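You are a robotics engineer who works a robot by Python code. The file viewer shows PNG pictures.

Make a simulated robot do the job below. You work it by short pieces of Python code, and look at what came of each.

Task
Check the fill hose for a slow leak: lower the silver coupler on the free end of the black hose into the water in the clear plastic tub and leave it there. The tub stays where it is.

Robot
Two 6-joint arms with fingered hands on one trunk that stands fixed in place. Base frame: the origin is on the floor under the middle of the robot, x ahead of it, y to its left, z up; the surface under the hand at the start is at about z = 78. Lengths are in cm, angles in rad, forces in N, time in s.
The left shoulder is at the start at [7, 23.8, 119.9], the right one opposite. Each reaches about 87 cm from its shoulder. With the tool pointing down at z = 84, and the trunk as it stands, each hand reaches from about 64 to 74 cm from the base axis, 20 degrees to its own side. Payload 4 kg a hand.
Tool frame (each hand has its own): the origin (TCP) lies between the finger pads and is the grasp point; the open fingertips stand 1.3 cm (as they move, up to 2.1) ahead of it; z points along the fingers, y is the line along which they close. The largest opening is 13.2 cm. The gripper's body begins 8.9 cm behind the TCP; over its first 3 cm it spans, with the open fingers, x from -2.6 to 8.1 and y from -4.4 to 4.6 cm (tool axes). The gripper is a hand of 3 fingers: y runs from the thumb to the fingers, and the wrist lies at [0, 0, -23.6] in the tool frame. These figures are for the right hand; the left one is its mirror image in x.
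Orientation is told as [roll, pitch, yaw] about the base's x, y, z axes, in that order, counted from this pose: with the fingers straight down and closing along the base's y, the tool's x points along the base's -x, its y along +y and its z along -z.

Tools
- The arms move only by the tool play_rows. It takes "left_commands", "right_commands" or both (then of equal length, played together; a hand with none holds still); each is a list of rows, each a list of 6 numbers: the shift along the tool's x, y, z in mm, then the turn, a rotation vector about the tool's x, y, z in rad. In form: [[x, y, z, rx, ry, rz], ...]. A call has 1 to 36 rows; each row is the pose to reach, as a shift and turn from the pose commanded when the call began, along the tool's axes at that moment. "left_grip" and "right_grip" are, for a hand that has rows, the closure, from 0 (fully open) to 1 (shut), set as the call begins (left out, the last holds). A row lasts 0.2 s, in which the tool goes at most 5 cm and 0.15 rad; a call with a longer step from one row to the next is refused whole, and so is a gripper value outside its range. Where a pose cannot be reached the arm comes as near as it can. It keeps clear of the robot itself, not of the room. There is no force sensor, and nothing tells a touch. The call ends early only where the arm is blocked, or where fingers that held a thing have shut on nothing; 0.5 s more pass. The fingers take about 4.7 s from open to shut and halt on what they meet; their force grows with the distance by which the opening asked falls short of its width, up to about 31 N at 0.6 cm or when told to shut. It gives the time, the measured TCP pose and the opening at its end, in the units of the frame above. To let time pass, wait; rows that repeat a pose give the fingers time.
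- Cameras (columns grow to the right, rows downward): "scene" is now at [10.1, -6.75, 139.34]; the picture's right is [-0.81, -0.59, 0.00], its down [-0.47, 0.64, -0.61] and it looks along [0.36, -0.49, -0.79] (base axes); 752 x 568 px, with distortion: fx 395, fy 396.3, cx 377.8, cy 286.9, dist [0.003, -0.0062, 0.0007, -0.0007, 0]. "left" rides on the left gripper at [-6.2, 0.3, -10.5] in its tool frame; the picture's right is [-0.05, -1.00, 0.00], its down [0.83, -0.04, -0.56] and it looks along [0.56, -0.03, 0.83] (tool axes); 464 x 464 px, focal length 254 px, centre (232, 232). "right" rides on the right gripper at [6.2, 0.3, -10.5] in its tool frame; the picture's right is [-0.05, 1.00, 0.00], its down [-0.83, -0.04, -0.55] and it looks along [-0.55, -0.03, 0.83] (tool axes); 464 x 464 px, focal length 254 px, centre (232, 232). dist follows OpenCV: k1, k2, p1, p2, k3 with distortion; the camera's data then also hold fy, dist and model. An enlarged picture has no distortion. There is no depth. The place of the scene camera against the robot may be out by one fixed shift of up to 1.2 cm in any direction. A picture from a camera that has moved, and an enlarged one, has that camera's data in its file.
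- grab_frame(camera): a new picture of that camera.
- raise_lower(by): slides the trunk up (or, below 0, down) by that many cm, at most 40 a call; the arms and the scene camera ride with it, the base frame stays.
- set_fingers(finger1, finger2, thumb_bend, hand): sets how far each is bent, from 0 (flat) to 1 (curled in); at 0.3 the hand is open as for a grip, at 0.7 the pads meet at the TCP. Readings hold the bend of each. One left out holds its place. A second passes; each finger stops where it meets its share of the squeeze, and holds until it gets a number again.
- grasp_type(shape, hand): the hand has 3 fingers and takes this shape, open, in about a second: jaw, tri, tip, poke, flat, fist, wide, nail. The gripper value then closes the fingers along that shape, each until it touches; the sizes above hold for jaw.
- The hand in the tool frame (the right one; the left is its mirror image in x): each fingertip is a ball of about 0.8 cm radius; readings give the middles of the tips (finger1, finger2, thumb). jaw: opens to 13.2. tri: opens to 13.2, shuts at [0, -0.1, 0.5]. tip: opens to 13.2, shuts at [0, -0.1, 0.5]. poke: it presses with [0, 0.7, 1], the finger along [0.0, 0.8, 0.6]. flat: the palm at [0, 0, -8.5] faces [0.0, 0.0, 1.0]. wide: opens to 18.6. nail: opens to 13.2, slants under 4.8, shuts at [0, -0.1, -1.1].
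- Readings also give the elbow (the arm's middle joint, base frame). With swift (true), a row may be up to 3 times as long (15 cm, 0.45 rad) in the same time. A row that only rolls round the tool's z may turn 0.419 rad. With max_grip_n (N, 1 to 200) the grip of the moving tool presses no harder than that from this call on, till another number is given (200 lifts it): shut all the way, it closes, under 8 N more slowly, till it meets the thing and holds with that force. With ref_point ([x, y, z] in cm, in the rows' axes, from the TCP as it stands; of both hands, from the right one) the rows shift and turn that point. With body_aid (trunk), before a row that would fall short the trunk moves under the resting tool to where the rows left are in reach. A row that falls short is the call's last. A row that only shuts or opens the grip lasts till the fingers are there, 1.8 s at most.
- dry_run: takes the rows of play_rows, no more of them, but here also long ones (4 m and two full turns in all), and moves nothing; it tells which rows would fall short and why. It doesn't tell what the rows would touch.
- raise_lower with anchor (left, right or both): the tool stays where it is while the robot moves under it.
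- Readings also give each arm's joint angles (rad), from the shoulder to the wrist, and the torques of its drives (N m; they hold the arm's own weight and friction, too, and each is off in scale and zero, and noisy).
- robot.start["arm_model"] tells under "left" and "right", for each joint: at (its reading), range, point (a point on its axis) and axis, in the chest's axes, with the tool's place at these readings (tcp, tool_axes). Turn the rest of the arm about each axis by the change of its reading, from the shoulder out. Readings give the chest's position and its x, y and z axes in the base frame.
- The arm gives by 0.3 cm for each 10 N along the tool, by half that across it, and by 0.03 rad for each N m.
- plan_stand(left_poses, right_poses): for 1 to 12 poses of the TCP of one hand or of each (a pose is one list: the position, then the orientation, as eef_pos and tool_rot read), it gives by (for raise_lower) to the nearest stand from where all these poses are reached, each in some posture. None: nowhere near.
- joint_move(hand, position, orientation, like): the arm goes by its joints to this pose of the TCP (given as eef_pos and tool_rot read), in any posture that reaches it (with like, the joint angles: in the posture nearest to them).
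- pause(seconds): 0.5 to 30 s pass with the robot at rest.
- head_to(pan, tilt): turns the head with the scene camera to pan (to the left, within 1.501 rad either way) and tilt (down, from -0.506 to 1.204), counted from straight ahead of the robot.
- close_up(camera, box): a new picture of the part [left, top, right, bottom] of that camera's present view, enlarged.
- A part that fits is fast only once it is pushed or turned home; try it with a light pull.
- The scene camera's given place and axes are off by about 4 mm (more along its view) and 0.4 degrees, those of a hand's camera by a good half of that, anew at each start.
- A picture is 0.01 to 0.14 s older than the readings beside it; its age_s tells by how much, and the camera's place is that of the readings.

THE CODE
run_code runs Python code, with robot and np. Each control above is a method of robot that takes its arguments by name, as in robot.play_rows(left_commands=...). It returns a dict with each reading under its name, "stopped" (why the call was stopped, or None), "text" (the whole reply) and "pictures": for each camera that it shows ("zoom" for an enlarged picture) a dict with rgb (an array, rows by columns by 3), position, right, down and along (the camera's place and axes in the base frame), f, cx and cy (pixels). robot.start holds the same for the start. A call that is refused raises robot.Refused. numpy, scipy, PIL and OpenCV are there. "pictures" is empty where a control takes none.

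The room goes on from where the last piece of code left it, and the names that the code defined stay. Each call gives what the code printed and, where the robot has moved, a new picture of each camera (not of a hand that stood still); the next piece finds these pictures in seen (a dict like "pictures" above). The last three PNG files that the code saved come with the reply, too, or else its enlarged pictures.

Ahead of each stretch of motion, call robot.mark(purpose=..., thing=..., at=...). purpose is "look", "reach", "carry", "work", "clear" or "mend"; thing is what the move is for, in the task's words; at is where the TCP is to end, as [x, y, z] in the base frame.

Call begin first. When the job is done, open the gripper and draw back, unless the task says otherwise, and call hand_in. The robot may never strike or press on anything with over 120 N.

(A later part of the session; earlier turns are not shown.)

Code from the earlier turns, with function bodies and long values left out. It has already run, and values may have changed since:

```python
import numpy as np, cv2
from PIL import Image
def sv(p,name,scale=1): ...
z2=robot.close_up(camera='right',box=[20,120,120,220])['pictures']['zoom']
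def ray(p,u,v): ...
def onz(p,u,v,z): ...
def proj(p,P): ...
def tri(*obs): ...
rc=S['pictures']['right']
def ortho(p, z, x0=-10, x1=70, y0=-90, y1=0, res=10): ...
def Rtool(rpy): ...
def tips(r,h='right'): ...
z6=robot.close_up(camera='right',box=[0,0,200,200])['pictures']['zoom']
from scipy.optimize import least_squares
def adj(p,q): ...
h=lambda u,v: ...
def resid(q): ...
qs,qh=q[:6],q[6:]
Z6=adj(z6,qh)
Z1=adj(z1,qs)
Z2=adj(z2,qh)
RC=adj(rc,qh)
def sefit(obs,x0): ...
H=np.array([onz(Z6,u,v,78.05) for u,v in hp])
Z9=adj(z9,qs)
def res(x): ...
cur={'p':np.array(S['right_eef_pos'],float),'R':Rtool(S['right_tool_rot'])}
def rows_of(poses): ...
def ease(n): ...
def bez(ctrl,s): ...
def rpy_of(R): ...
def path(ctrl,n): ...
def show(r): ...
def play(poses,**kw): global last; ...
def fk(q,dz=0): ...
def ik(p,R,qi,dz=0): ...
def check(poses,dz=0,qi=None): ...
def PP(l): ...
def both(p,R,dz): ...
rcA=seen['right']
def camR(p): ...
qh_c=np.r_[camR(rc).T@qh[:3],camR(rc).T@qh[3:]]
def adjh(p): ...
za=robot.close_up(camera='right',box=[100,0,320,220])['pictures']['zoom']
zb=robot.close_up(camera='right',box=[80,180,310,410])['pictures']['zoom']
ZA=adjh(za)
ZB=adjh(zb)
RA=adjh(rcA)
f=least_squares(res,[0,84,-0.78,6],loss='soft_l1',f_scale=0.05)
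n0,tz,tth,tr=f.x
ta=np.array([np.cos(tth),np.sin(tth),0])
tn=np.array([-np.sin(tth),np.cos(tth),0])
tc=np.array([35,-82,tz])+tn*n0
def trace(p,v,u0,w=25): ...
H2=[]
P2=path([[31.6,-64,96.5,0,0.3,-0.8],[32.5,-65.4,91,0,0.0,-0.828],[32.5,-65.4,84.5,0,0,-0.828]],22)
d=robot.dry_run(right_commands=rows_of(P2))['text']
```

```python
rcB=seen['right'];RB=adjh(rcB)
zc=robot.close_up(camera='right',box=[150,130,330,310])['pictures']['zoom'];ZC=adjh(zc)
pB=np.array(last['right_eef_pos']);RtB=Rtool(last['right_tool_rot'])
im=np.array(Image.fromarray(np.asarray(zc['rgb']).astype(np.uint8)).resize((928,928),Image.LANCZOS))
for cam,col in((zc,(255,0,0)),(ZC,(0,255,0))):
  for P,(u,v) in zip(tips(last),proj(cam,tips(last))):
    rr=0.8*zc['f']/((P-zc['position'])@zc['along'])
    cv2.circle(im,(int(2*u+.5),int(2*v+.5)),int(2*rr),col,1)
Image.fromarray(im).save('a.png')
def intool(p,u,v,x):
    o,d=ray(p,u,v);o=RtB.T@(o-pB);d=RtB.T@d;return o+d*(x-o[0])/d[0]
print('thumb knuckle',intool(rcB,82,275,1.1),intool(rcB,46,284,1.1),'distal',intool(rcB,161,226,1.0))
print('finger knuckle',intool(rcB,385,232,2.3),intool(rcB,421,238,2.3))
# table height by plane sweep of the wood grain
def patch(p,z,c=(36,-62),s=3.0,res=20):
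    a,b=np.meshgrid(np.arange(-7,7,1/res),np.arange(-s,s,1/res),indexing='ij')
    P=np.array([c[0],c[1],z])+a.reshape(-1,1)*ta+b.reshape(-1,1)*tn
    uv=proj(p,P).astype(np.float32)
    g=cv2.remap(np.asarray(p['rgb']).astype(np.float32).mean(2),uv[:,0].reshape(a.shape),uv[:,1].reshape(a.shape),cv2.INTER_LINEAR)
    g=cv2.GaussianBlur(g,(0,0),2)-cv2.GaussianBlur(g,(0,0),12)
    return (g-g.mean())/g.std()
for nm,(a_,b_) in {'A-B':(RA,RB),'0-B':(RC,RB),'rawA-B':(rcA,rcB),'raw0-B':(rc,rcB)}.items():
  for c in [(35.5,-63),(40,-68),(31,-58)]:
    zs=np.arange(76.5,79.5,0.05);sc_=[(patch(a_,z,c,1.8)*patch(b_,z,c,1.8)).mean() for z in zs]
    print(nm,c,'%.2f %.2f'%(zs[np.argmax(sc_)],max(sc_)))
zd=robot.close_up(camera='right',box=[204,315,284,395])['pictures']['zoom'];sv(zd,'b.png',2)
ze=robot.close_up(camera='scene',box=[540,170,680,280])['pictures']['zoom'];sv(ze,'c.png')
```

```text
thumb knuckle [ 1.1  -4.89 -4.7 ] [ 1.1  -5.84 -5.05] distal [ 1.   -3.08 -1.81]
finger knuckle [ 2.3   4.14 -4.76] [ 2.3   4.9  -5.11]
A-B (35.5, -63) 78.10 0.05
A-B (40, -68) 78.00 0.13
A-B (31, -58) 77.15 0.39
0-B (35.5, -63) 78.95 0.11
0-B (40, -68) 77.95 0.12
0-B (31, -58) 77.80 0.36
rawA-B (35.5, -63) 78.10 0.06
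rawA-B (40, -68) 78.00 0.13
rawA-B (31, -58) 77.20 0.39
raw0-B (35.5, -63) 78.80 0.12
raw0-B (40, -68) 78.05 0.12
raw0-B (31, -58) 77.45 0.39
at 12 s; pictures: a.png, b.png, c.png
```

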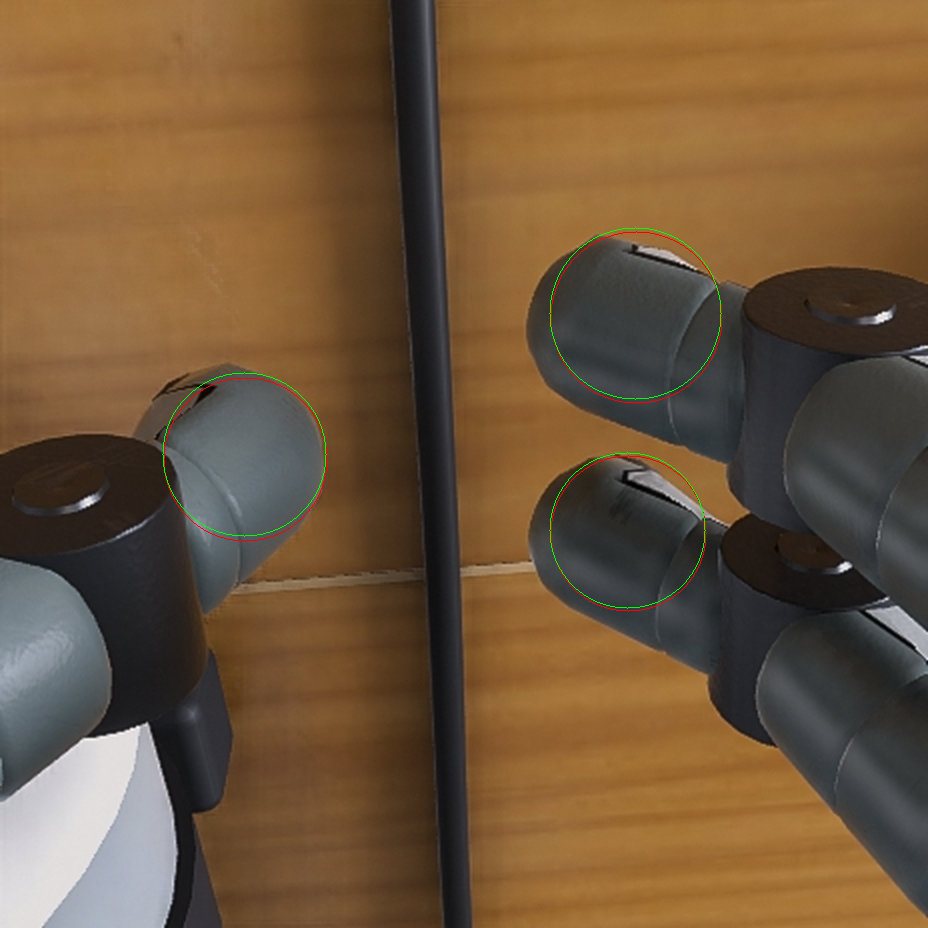

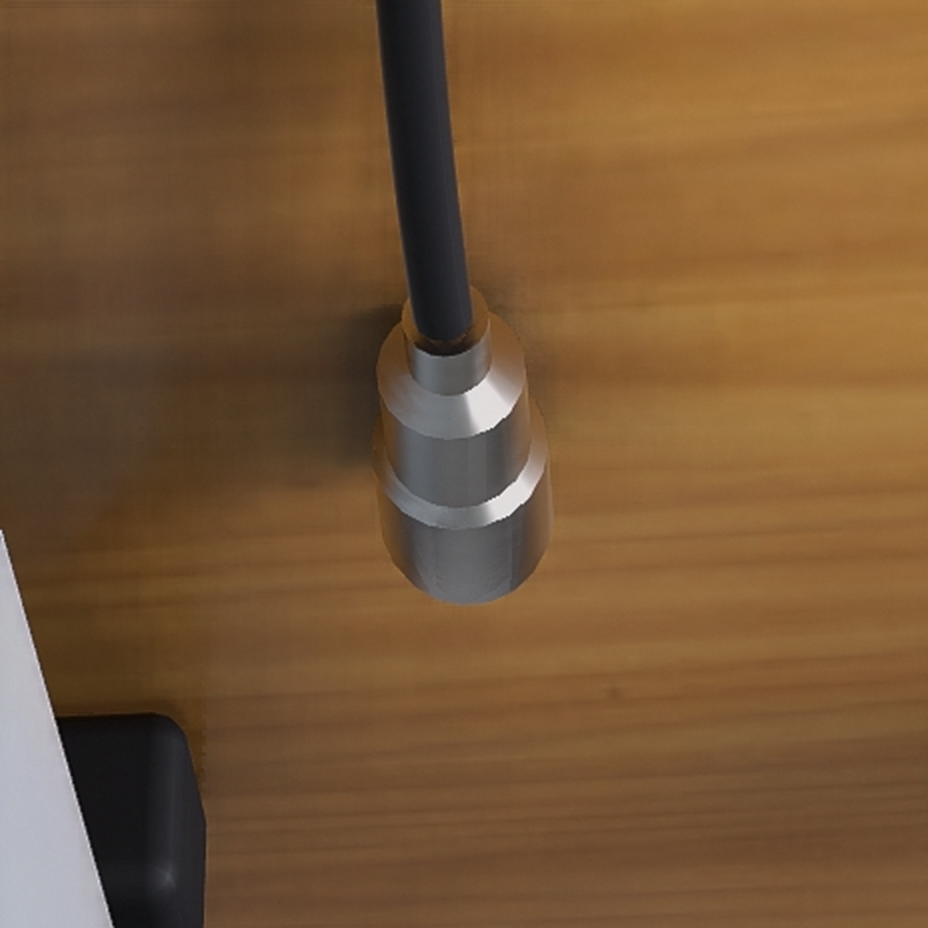

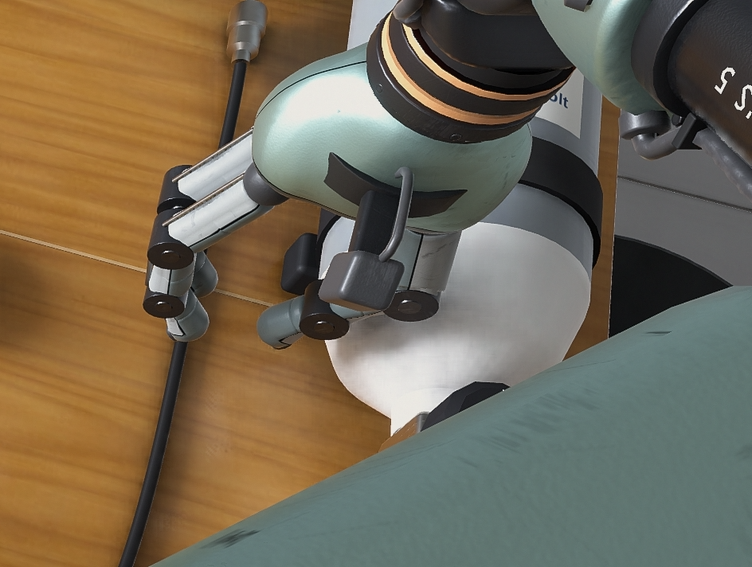

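```python
ZD=adjh(zd)
for nm,(c_,b_,d_,s6,s2) in {'adj':(ZC,ZB,ZD,Z6,Z2),'raw':(zc,zb,zd,z6,z2)}.items():
    print(nm)
    print('knot',tri((c_,*h(178,38)),(b_,*h(520,131))))
    print('seam',tri((c_,*h(443,572)),(b_,*h(595,389))),tri((c_,*h(443,572)),(s6,*h(479,519))))
    print('neck',tri((d_,*h(445,320)),(b_,*h(568,761))),tri((d_,*h(445,320)),(s2,214,233)))
# feature matching on rectified table
def rect(p,z,res=16):
    a,b=np.meshgrid(np.arange(-24,14,1/res),np.arange(4,22,1/res),indexing='ij')
    P=np.array([tc[0],tc[1],z])+a.reshape(-1,1)*ta+b.reshape(-1,1)*tn
    uv=proj(p,P).astype(np.float32)
    return cv2.remap(np.asarray(p['rgb']).astype(np.uint8),uv[:,0].reshape(a.shape),uv[:,1].reshape(a.shape),cv2.INTER_CUBIC)
zf=robot.close_up(camera='right',box=[150,200,360,410])['pictures']['zoom']
Image.fromarray(np.hstack([rect(ZB,77.8),rect(RB,77.8),rect(adjh(zf),77.8),rect(Z6,77.8)])).resize((1728,912),Image.LANCZOS).save('a.png')
for v in (20,60,100,140,180,220,260):
    u,w=trace(rcB,v,int(228+v*0.035),12);P=onz(RB,u,v,78.1);print(P,'along %.1f n %.2f'%((P-tc)@ta,(P-tc)@tn),RtB.T@(P-pB))
for v in (20,100,200,260):
    u,w=trace(zc,v,int(207+v*0.05),25);P=onz(ZC,u,v,78.1);print(P,'w %.3f'%(w*((P-ZC['position'])@ZC['along'])/ZC['f']))
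print('coupler dia',178/2*((np.array([47.3,-81.2,78.6])-ZD['position'])@ZD['along'])/ZD['f'])
```

```text
adj
knot (array([ 28.7 , -65.88,  77.1 ]), [0.03, 0.03])
seam (array([ 36.73, -69.92,  77.72]), [0.05, 0.05]) (array([ 36.69, -69.99,  77.72]), [0.03, 0.03])
neck (array([ 45.57, -79.32,  78.77]), [0.06, 0.06]) (array([ 45.68, -79.46,  78.63]), [0.05, 0.05])
raw
knot (array([ 28.66, -65.84,  77.1 ]), [0.01, 0.01])
seam (array([ 36.68, -69.9 ,  77.72]), [0.04, 0.04]) (array([ 36.57, -69.86,  77.88]), [0.02, 0.02])
neck (array([ 45.49, -79.32,  78.74]), [0.05, 0.05]) (array([ 45.51, -79.34,  78.69]), [0.05, 0.05])
[ 27.1 -59.3  78.1] along -21.6 n 9.62 [ 8.22 -0.07  6.4 ]
[ 28.2  -60.61  78.1 ] along -19.9 n 9.47 [ 6.51 -0.15  6.39]
[ 29.47 -62.13  78.1 ] along -17.9 n 9.29 [ 4.53 -0.24  6.39]
[ 31.01 -63.86  78.1 ] along -15.6 n 9.14 [ 2.21 -0.28  6.38]
[ 32.86 -65.89  78.1 ] along -12.9 n 9.00 [-0.54 -0.3   6.38]
[ 35.11 -68.31  78.1 ] along -9.6 n 8.87 [-3.84 -0.28  6.37]
[ 37.81 -71.34  78.1 ] along -5.5 n 8.62 [-7.9  -0.34  6.36]
[ 30.94 -63.74  78.1 ] w 0.576
[ 32.33 -65.27  78.1 ] w 0.563
[ 34.4  -67.49  78.1 ] w 0.558
[ 35.82 -69.05  78.1 ] w 0.592
coupler dia 1.7660307983637324
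at 12 s; pictures: a.png
```

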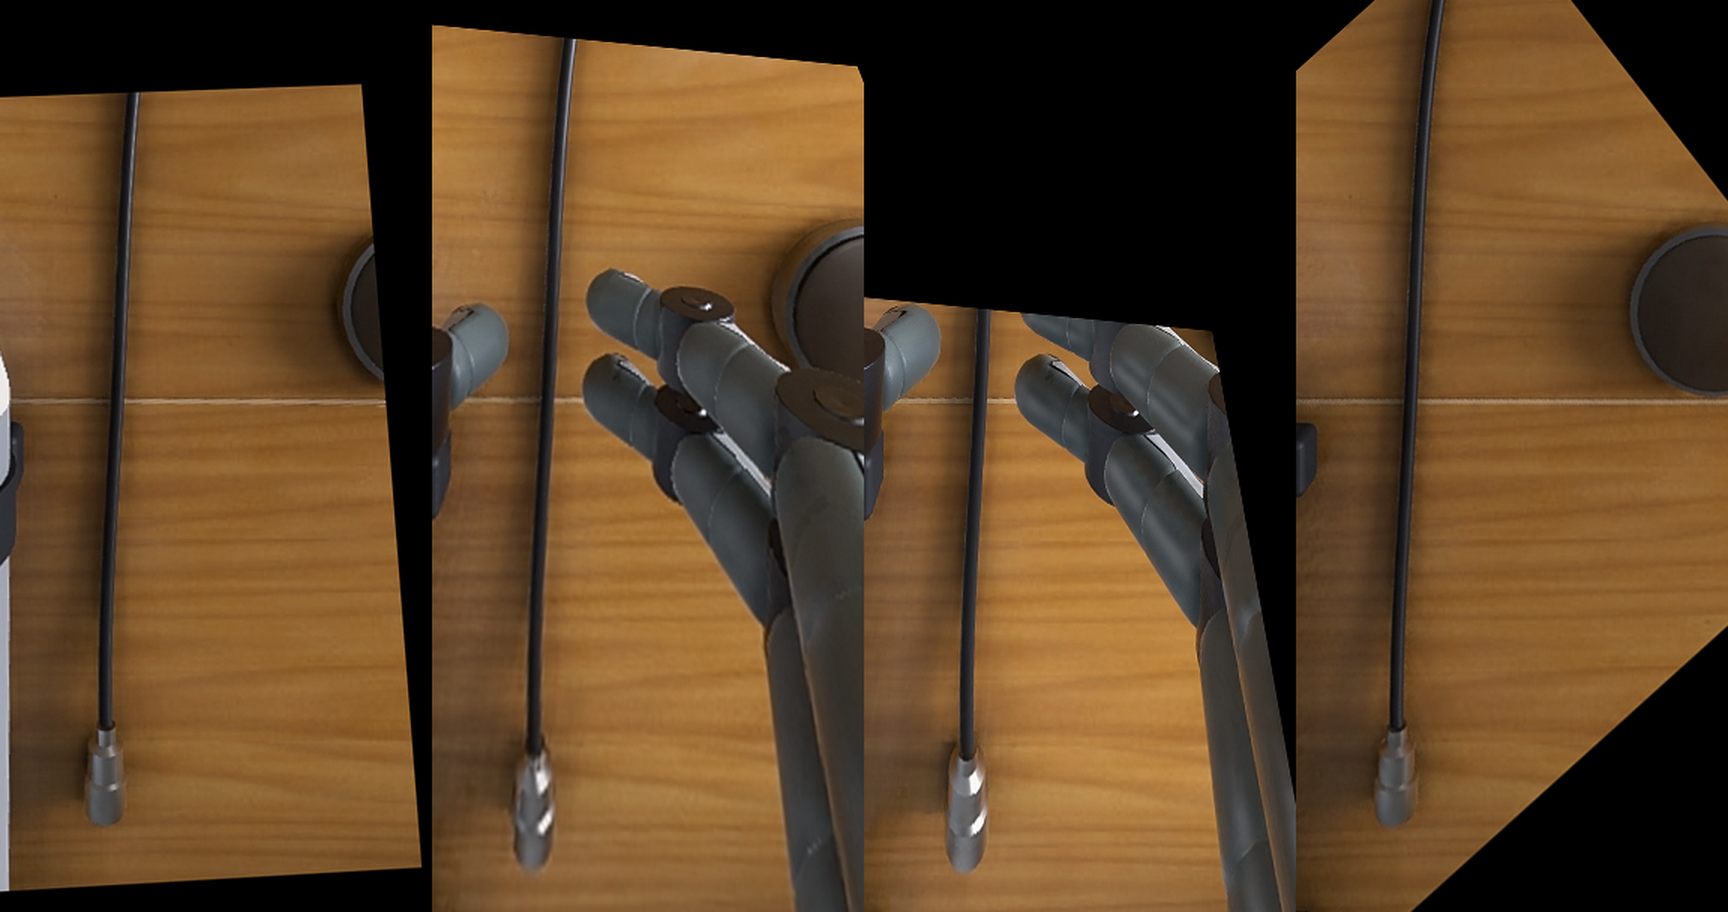

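```python
G=[31.05,-63.9,79.1,0.025,0,-0.835]
robot.mark(purpose="reach",thing="black hose behind the silver coupler",at=G[:3])
P3=path([[31.3,-64.1,83.8,0.01,0,-0.83],[31.05,-63.9,82,0.025,0,-0.835],G],11)
d=robot.dry_run(right_commands=rows_of(P3))['text'];print(d)
if 'every row' in d: play(P3)
def handzoom(name,box=[150,130,330,310]):
    z=robot.close_up(camera='right',box=box)['pictures']['zoom'];sv(z,name,2);return z
zg=handzoom('a.png')
```

```text
every row is in reach
right fingertips at the last pose, as now bent (base frame): [[31.6, -61.8, 78.6], [33.2, -63.6, 78.6], [29.6, -65.2, 78.7]]
stopped None
time_s 14.7
right_eef_pos [31.07, -64.07, 79.42]
right_tool_rot [0.022, 0.001, -0.837]
right_width 1.97
right_bend [0.64, 0.64, 0.64]
right_fingertips [[1.22, 1.81, 0.5], [-1.2, 1.82, 0.51], [-0.05, -1.74, 0.46]]
right_joint angles [-0.072, 0.859, 0.0, 0.916, -2.107, 1.094, 1.854]
right_joint torques [3.75, 12.18, -1.18, 2.15, 0.27, -0.37, -0.01]
right_elbow [8.33, -48.04, 118.8]
chest position [0.03, 0.06, 139.83]
at 15 s; pictures: scene, right, a.png
```

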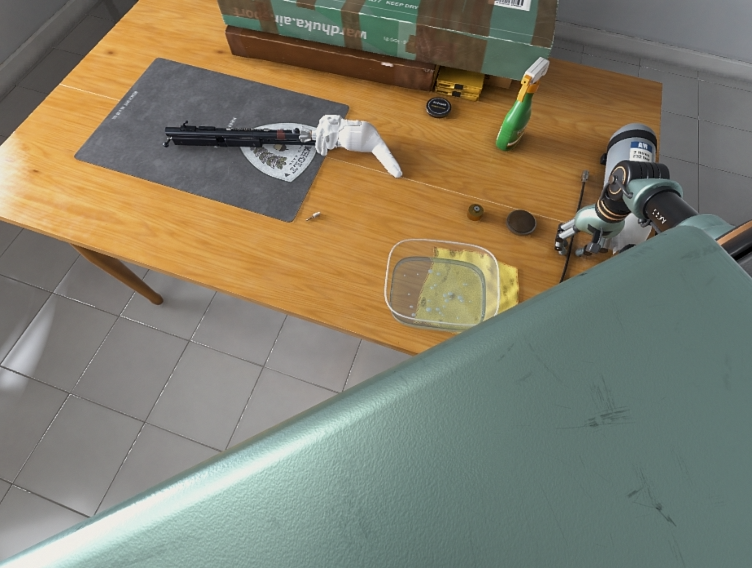

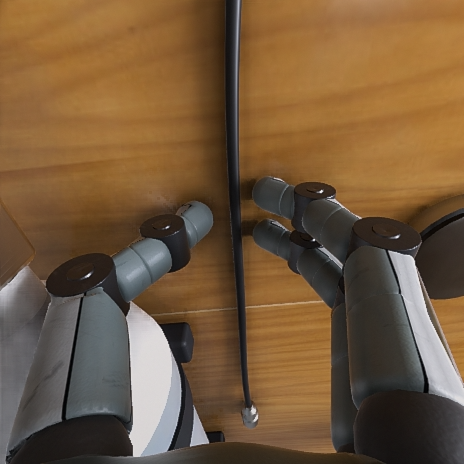

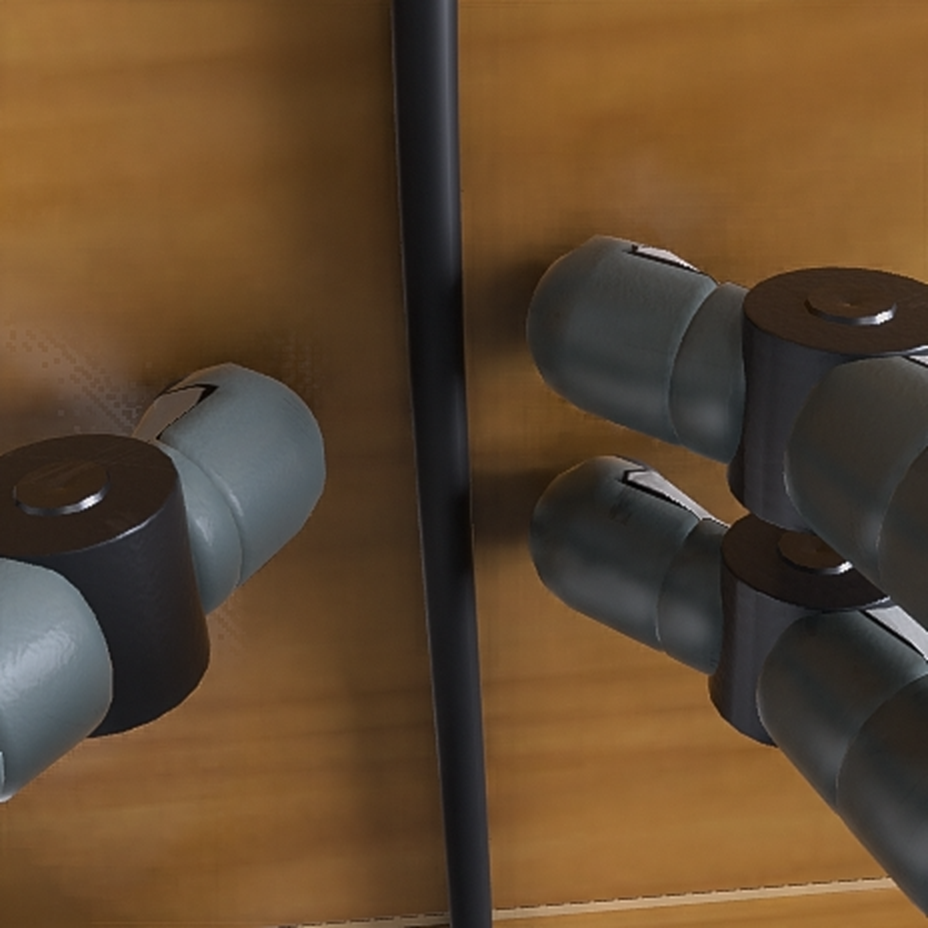

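```python
G2=[31.1,-63.85,79.25,0.025,0,-0.835]
robot.mark(purpose="reach",thing="black hose behind the silver coupler",at=G2[:3])
play(path([G2,G2,G2],6),right_grip=1.0)
zg=handzoom('a.png')
```

```text
stopped None
time_s 16.6
right_eef_pos [30.99, -63.97, 79.4]
right_tool_rot [0.024, 0.001, -0.837]
right_width 0.01
right_bend [0.73, 0.73, 0.7]
right_fingertips [[1.14, 0.13, 0.46], [-1.14, -0.1, 0.36], [-0.01, -0.54, 0.35]]
right_joint angles [-0.075, 0.862, 0.0, 0.922, -2.105, 1.096, 1.855]
right_joint torques [4.19, 11.66, -1.19, 2.72, 0.48, -0.28, 0.04]
right_elbow [8.25, -48.06, 118.75]
chest position [0.01, 0.02, 139.82]
at 17 s; pictures: scene, right, a.png
```

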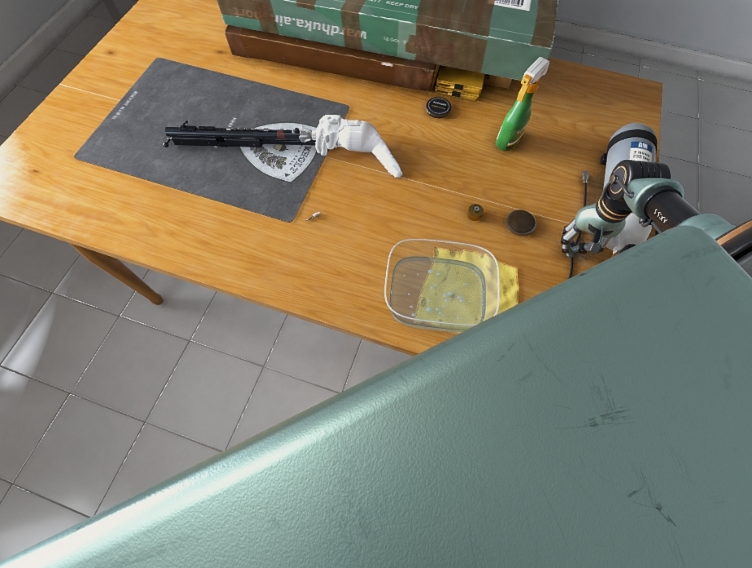

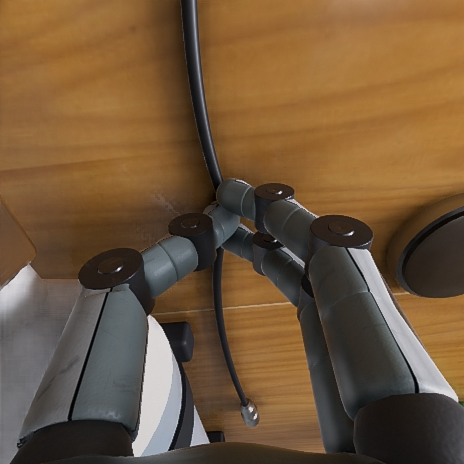

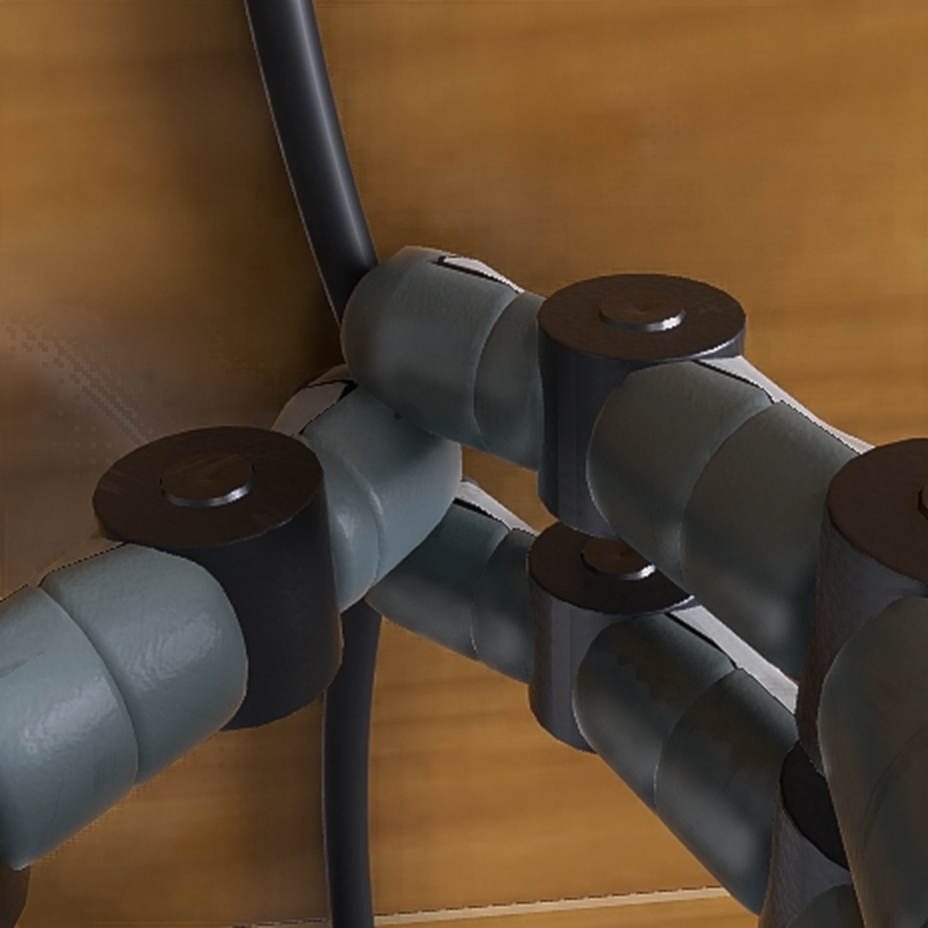

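```python
U=[31.3,-63.7,84.0,0.025,0,-0.835]
robot.mark(purpose="carry",thing="black hose with the silver coupler",at=U[:3])
play(path([U],9))
zg=handzoom('a.png')
ze=robot.close_up(camera='scene',box=[520,160,680,290])['pictures']['zoom'];sv(ze,'c.png')
```

```text
stopped None
time_s 18.9
right_eef_pos [31.29, -63.81, 83.97]
right_tool_rot [0.026, 0.005, -0.835]
right_width 0.01
right_bend [0.73, 0.73, 0.71]
right_fingertips [[1.14, -0.08, 0.61], [-1.2, -0.03, 0.5], [-0.01, -0.54, 0.35]]
right_joint angles [-0.225, 0.998, 0.0, 1.136, -1.983, 1.124, 1.995]
right_joint torques [4.74, 15.46, -1.29, 2.16, 0.06, -0.01, 0.0]
right_elbow [6.27, -50.61, 122.34]
chest position [0.3, -0.04, 139.83]
at 19 s; pictures: scene, right, a.png, c.png
```

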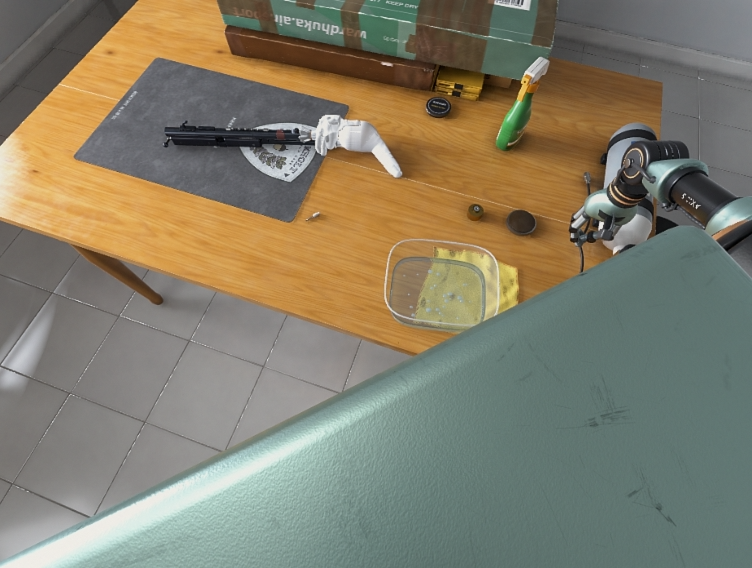

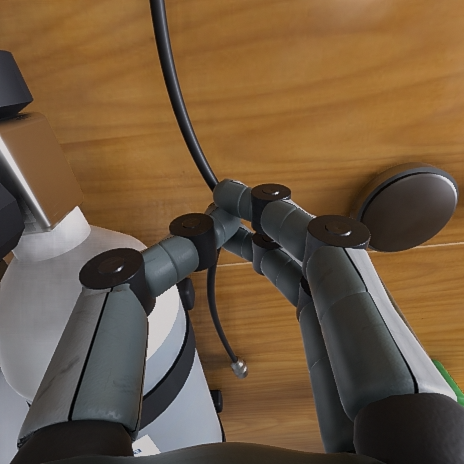

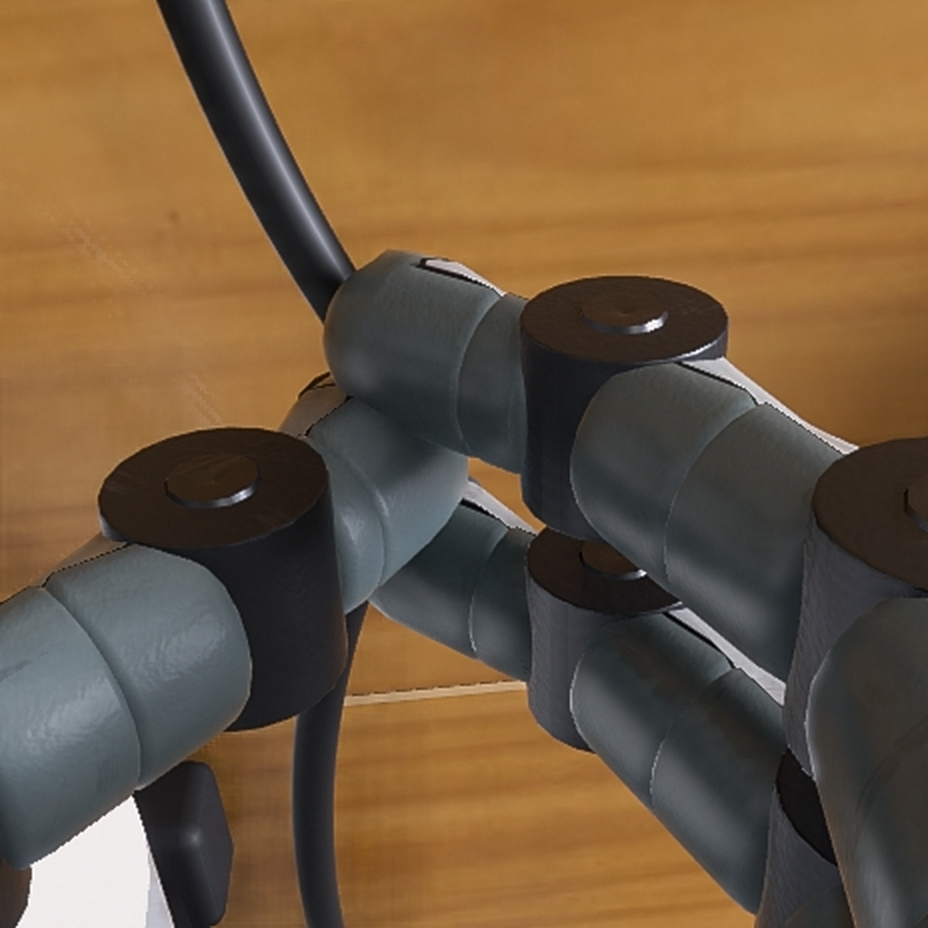

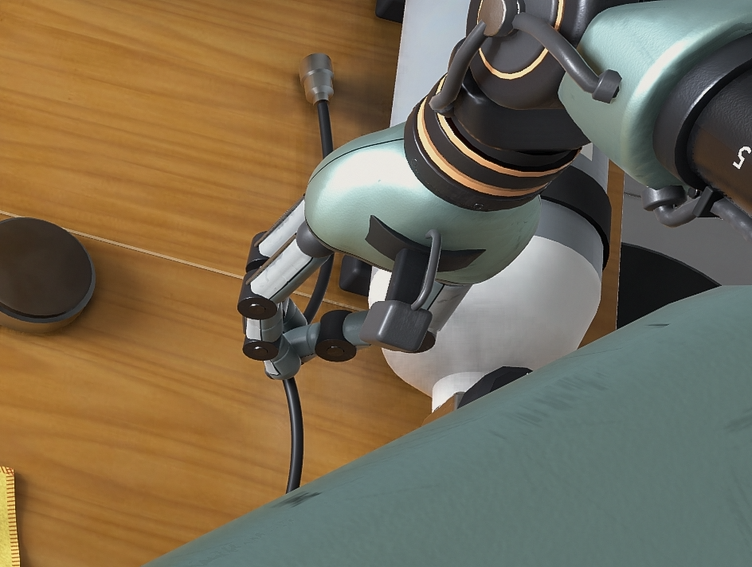

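```python
robot.mark(purpose="carry",thing="black hose with the silver coupler",at=[31.3,-63.7,93.3])
last=robot.raise_lower(by=9.3);show(last);print(last['trunk travel left (down, up)'])
cur['p']=cur['p']+[0,0,9.3]
zg=handzoom('a.png',[110,130,350,370])
ze=robot.close_up(camera='scene',box=[510,160,670,290])['pictures']['zoom'];sv(ze,'c.png')
```

```text
stopped None
time_s 20.6
right_eef_pos [31.47, -63.65, 93.23]
right_tool_rot [0.026, 0.005, -0.835]
right_width 0.01
right_bend [0.73, 0.73, 0.71]
right_fingertips [[1.15, -0.06, 0.48], [-1.2, -0.03, 0.5], [-0.07, -0.37, 0.31]]
right_joint angles [-0.22, 0.993, 0.0, 1.133, -1.988, 1.126, 1.993]
right_joint torques [4.38, 16.35, -1.24, 2.18, 0.02, -0.08, 0.03]
right_elbow [6.14, -50.49, 131.39]
chest position [0.31, 0.01, 149.11]
[-93.7, 0.3]
at 21 s; pictures: scene, right, left, a.png, c.png
```

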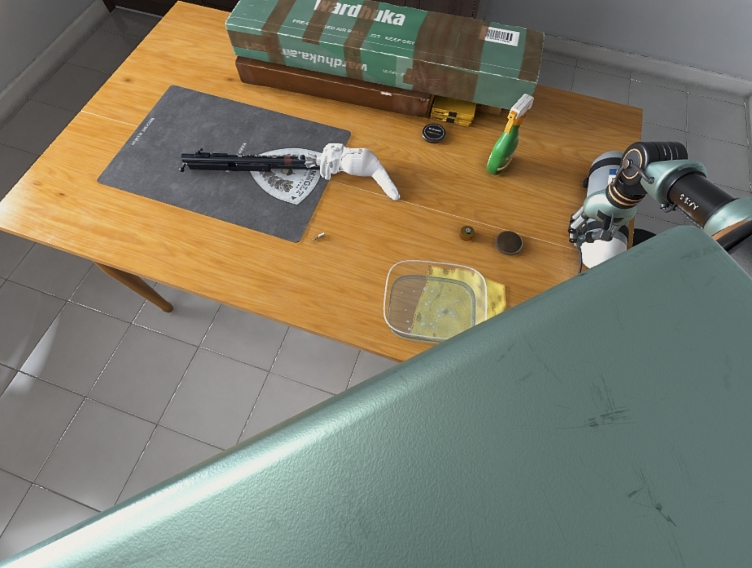

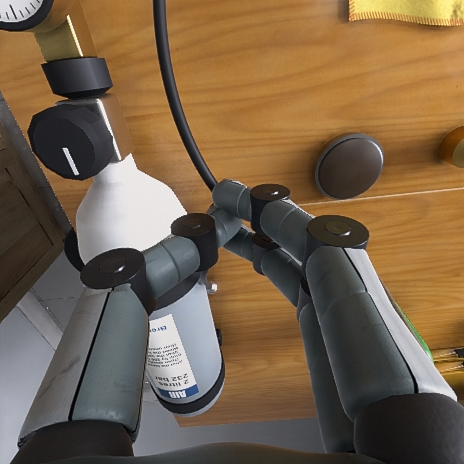

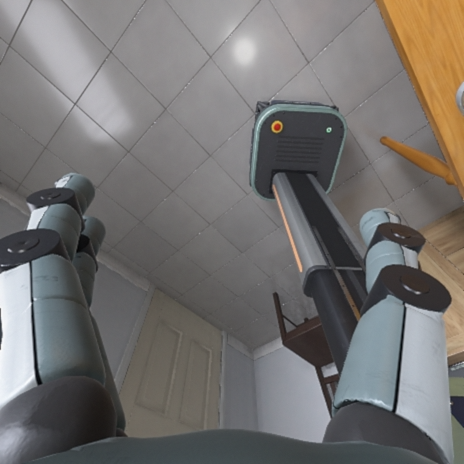

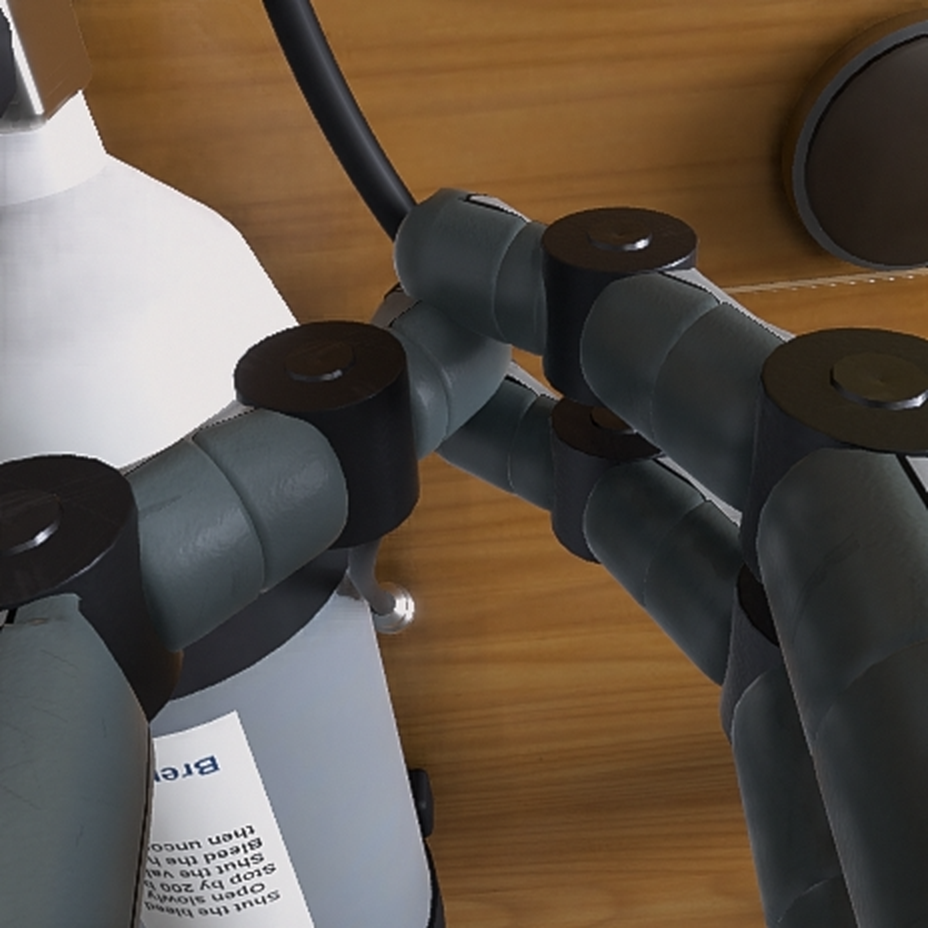

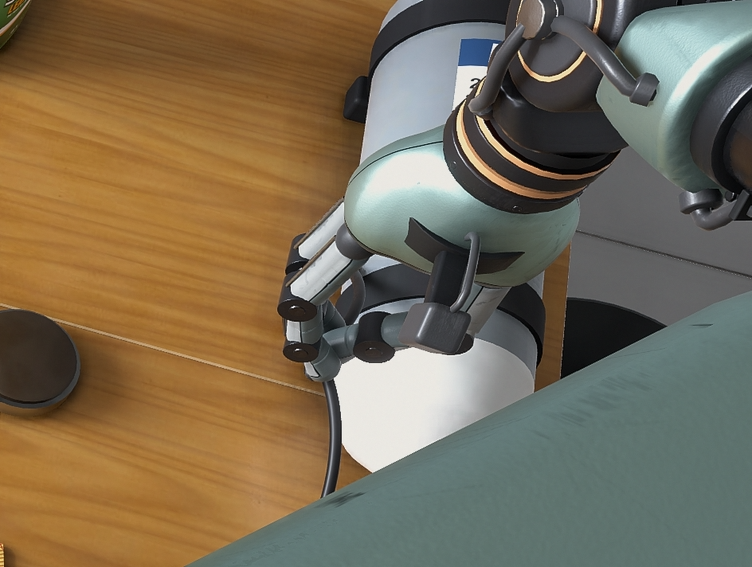

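```python
rcC=seen['right'];RCc=adjh(rcC)
zh=handzoom('a.png',[172,245,252,325])
o,d=ray(adjh(zg),*h(391,609));print(o,d)
for s in (28,30,32,33,34,35,36):
    P=o+d*s;print(s,P,'along %.1f n %.1f'%((P-tc)@ta,(P-tc)@tn),'dist from grip %.1f'%np.linalg.norm(P-[31.4,-63.7,92]),'px dia %.1f'%(2*1.75*zh['f']/(s*d@zh['along'])))
zl=robot.close_up(camera='left',box=[364,30,464,130])['pictures']['zoom'];sv(zl,'b.png',2)
```

```text
[ 27.19 -59.07 103.86] [ 0.4  -0.59 -0.7 ]
28 [ 38.44 -75.73  84.37] along -2.0 n 5.9 dist from grip 15.9 px dia 189.0
30 [ 39.25 -76.92  82.98] along -0.6 n 5.7 dist from grip 17.8 px dia 176.4
32 [ 40.05 -78.11  81.59] along 0.8 n 5.4 dist from grip 19.8 px dia 165.4
33 [ 40.45 -78.71  80.89] along 1.5 n 5.3 dist from grip 20.7 px dia 160.3
34 [ 40.85 -79.3   80.19] along 2.3 n 5.1 dist from grip 21.7 px dia 155.6
35 [ 41.25 -79.9   79.5 ] along 3.0 n 5.0 dist from grip 22.7 px dia 151.2
36 [ 41.66 -80.49  78.8 ] along 3.7 n 4.8 dist from grip 23.7 px dia 147.0
at 21 s; pictures: a.png, b.png
```

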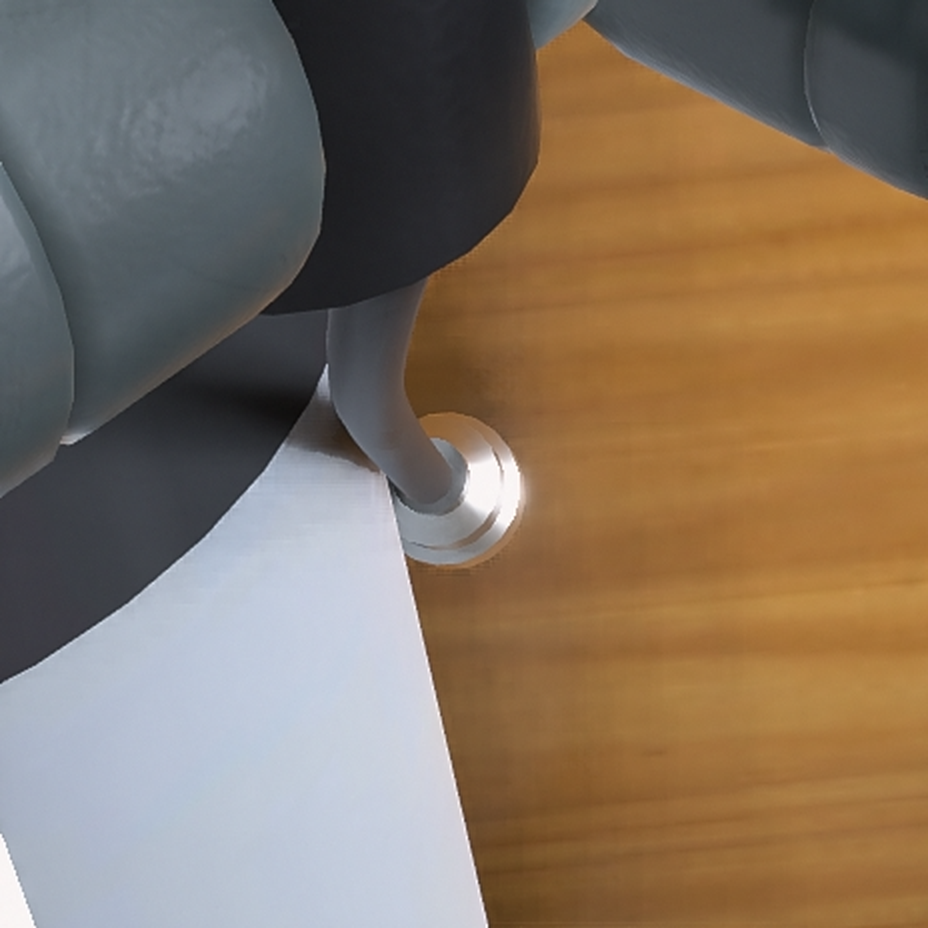

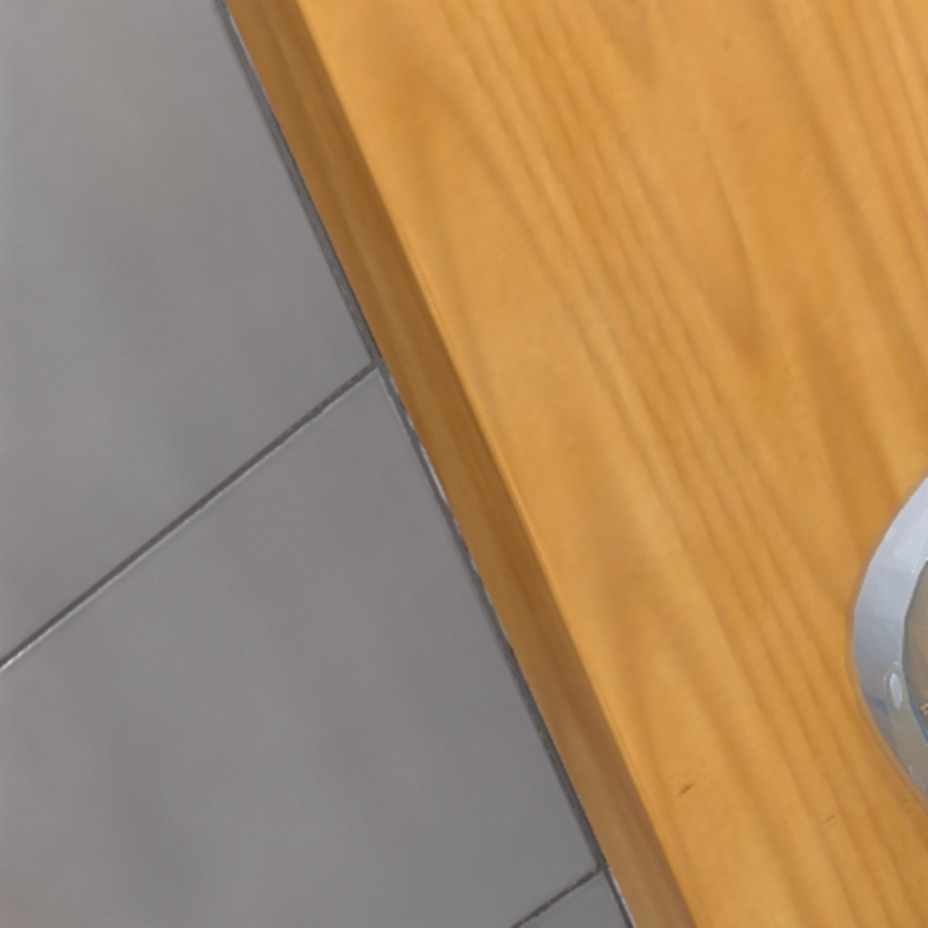

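```python
C1=[34,-55,104.5,0.08,0.05,0.45]
P4=path([[33,-61.5,98,0.04,0.03,-0.55],[34,-58.5,103,0.06,0.05,-0.1],C1],26)
qn=np.array(last['right_joint angles'])
check(P4[3::4]+PP([C1,[34,-51,105,0.1,0.05,1.1],[33.5,-48,105,0.1,0.05,1.8],[32,-47,95,0.1,0.05,1.75],[30.5,-46,88,0.1,0.0,1.7]]),29.3,qn)
d=robot.dry_run(right_commands=rows_of(P4))['text'];print(d)
if 'every row' in d:
    robot.mark(purpose="carry",thing="black hose with the silver coupler",at=C1[:3])
    play(P4)
    zg=handzoom('a.png',[90,130,330,370])
    ze=robot.close_up(camera='scene',box=[400,150,640,340])['pictures']['zoom'];sv(ze,'c.png')
```

```text
[ 31.62 -63.27  94.2 ] [ 0.03  0.01 -0.78] [-0.24  1.02  1.17 -1.97  1.13  1.97] err 0.00 elbow [  6.01 -51.08 132.14] []
[ 32.34 -62.09  96.49] [ 0.04  0.02 -0.62] [-0.28  1.08  1.26 -1.92  1.16  1.87] err 0.00 elbow [  5.83 -52.04 133.8 ] []
[ 33.12 -60.34  99.39] [ 0.05  0.03 -0.37] [-0.33  1.16  1.37 -1.85  1.2   1.72] err 0.00 elbow [  5.89 -53.2  136.15] []
[ 33.68 -58.29 102.01] [ 0.06  0.04 -0.06] [-0.37  1.24  1.48 -1.8   1.22  1.51] err 0.00 elbow [  6.24 -54.14 138.49] []
[ 33.95 -56.39 103.71] [0.07 0.05 0.23] [-0.39  1.3   1.56 -1.78  1.25  1.31] err 0.00 elbow [  6.61 -54.64 139.99] []
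[ 34.   -55.18 104.42] [0.08 0.05 0.42] [-0.39  1.31  1.61 -1.79  1.27  1.17] err 0.00 elbow [  6.75 -54.77 140.43] []
[ 34.  -55.  104.5] [0.08 0.05 0.45] [-0.39  1.31  1.62 -1.79  1.27  1.15] err 0.00 elbow [  6.76 -54.78 140.46] []
[ 34. -51. 105.] [0.1  0.05 1.1 ] [-0.32  1.21  1.76 -1.96  1.43  0.65] err 0.00 elbow [  6.38 -53.78 137.5 ] []
[ 33.5 -48.  105. ] [0.1  0.05 1.8 ] [-0.35  1.16  1.91 -2.11  1.47  0.09] err 0.00 elbow [  5.59 -53.23 136.24] []
[ 32. -47.  95.] [0.1  0.05 1.75] [-0.29  0.78  1.71 -2.44  1.48 -0.07] err 0.00 elbow [  3.49 -46.44 126.59] []
[ 30.5 -46.   88. ] [0.1 0.  1.7] [-0.25  0.63  1.5  -2.52  1.36 -0.17] err 0.00 elbow [  3.59 -42.65 123.33] []
every row is in reach
right fingertips at the last pose, as now bent (base frame): [[33.0, -55.6, 104.2], [35.1, -54.4, 103.9], [34.2, -55.3, 104.2]]
stopped None
time_s 26.3
right_eef_pos [33.89, -55.0, 104.39]
right_tool_rot [0.077, 0.051, 0.454]
right_width 0.01
right_bend [0.74, 0.73, 0.73]
right_fingertips [[1.18, -0.13, 0.33], [-1.19, 0.17, 0.35], [0.05, -0.27, -0.01]]
right_joint angles [-0.396, 1.316, 0.0, 1.625, -1.792, 1.267, 1.157]
right_joint torques [5.29, 14.65, -1.24, 1.57, 0.13, -0.02, 0.09]
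right_elbow [6.8, -54.64, 140.43]
chest position [0.27, -0.04, 149.11]
at 26 s; pictures: scene, right, a.png, c.png
```

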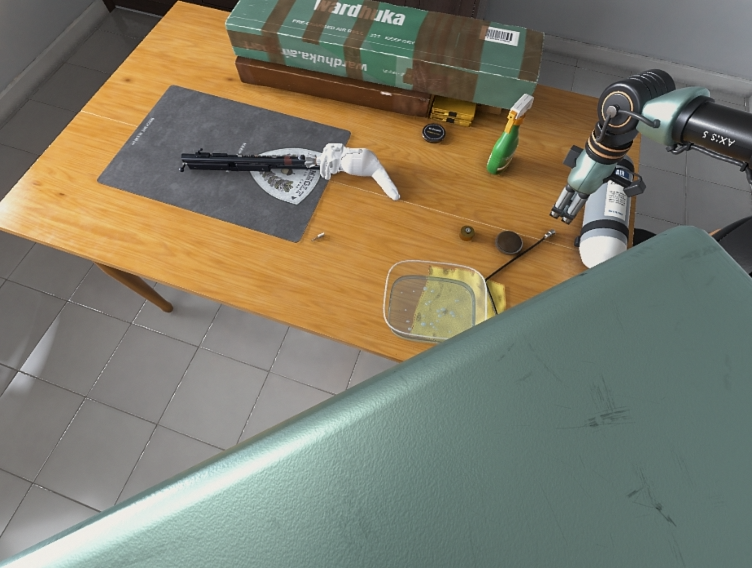

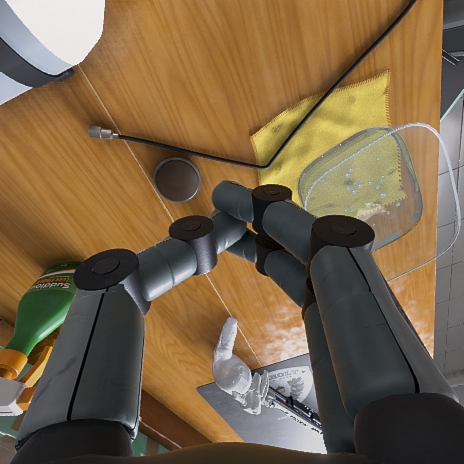

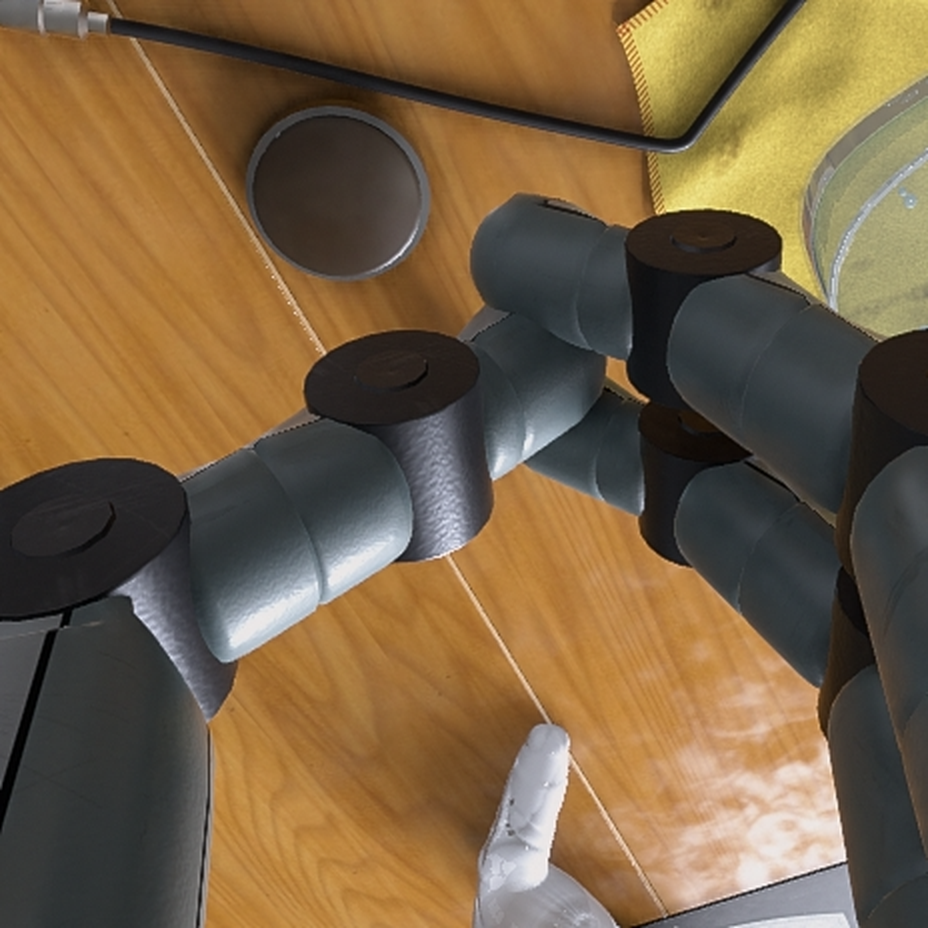

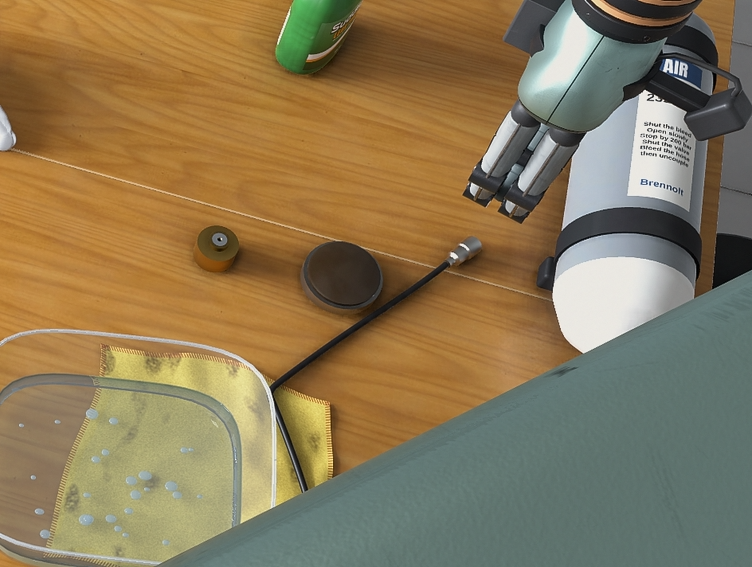

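```python
rcD=robot.grab_frame(camera='right')['pictures']['right'];RD=adjh(rcD)
Image.fromarray(ortho(RD,78.1,x0=5,x1=65,y0=-90,y1=-15,res=12)).save('b.png')
zi=handzoom('a.png',[75,85,215,225])
zj=robot.close_up(camera='scene',box=[470,210,600,315])['pictures']['zoom'];sv(zj,'c.png')
```

```text
at 26 s; pictures: b.png, a.png, c.png
```

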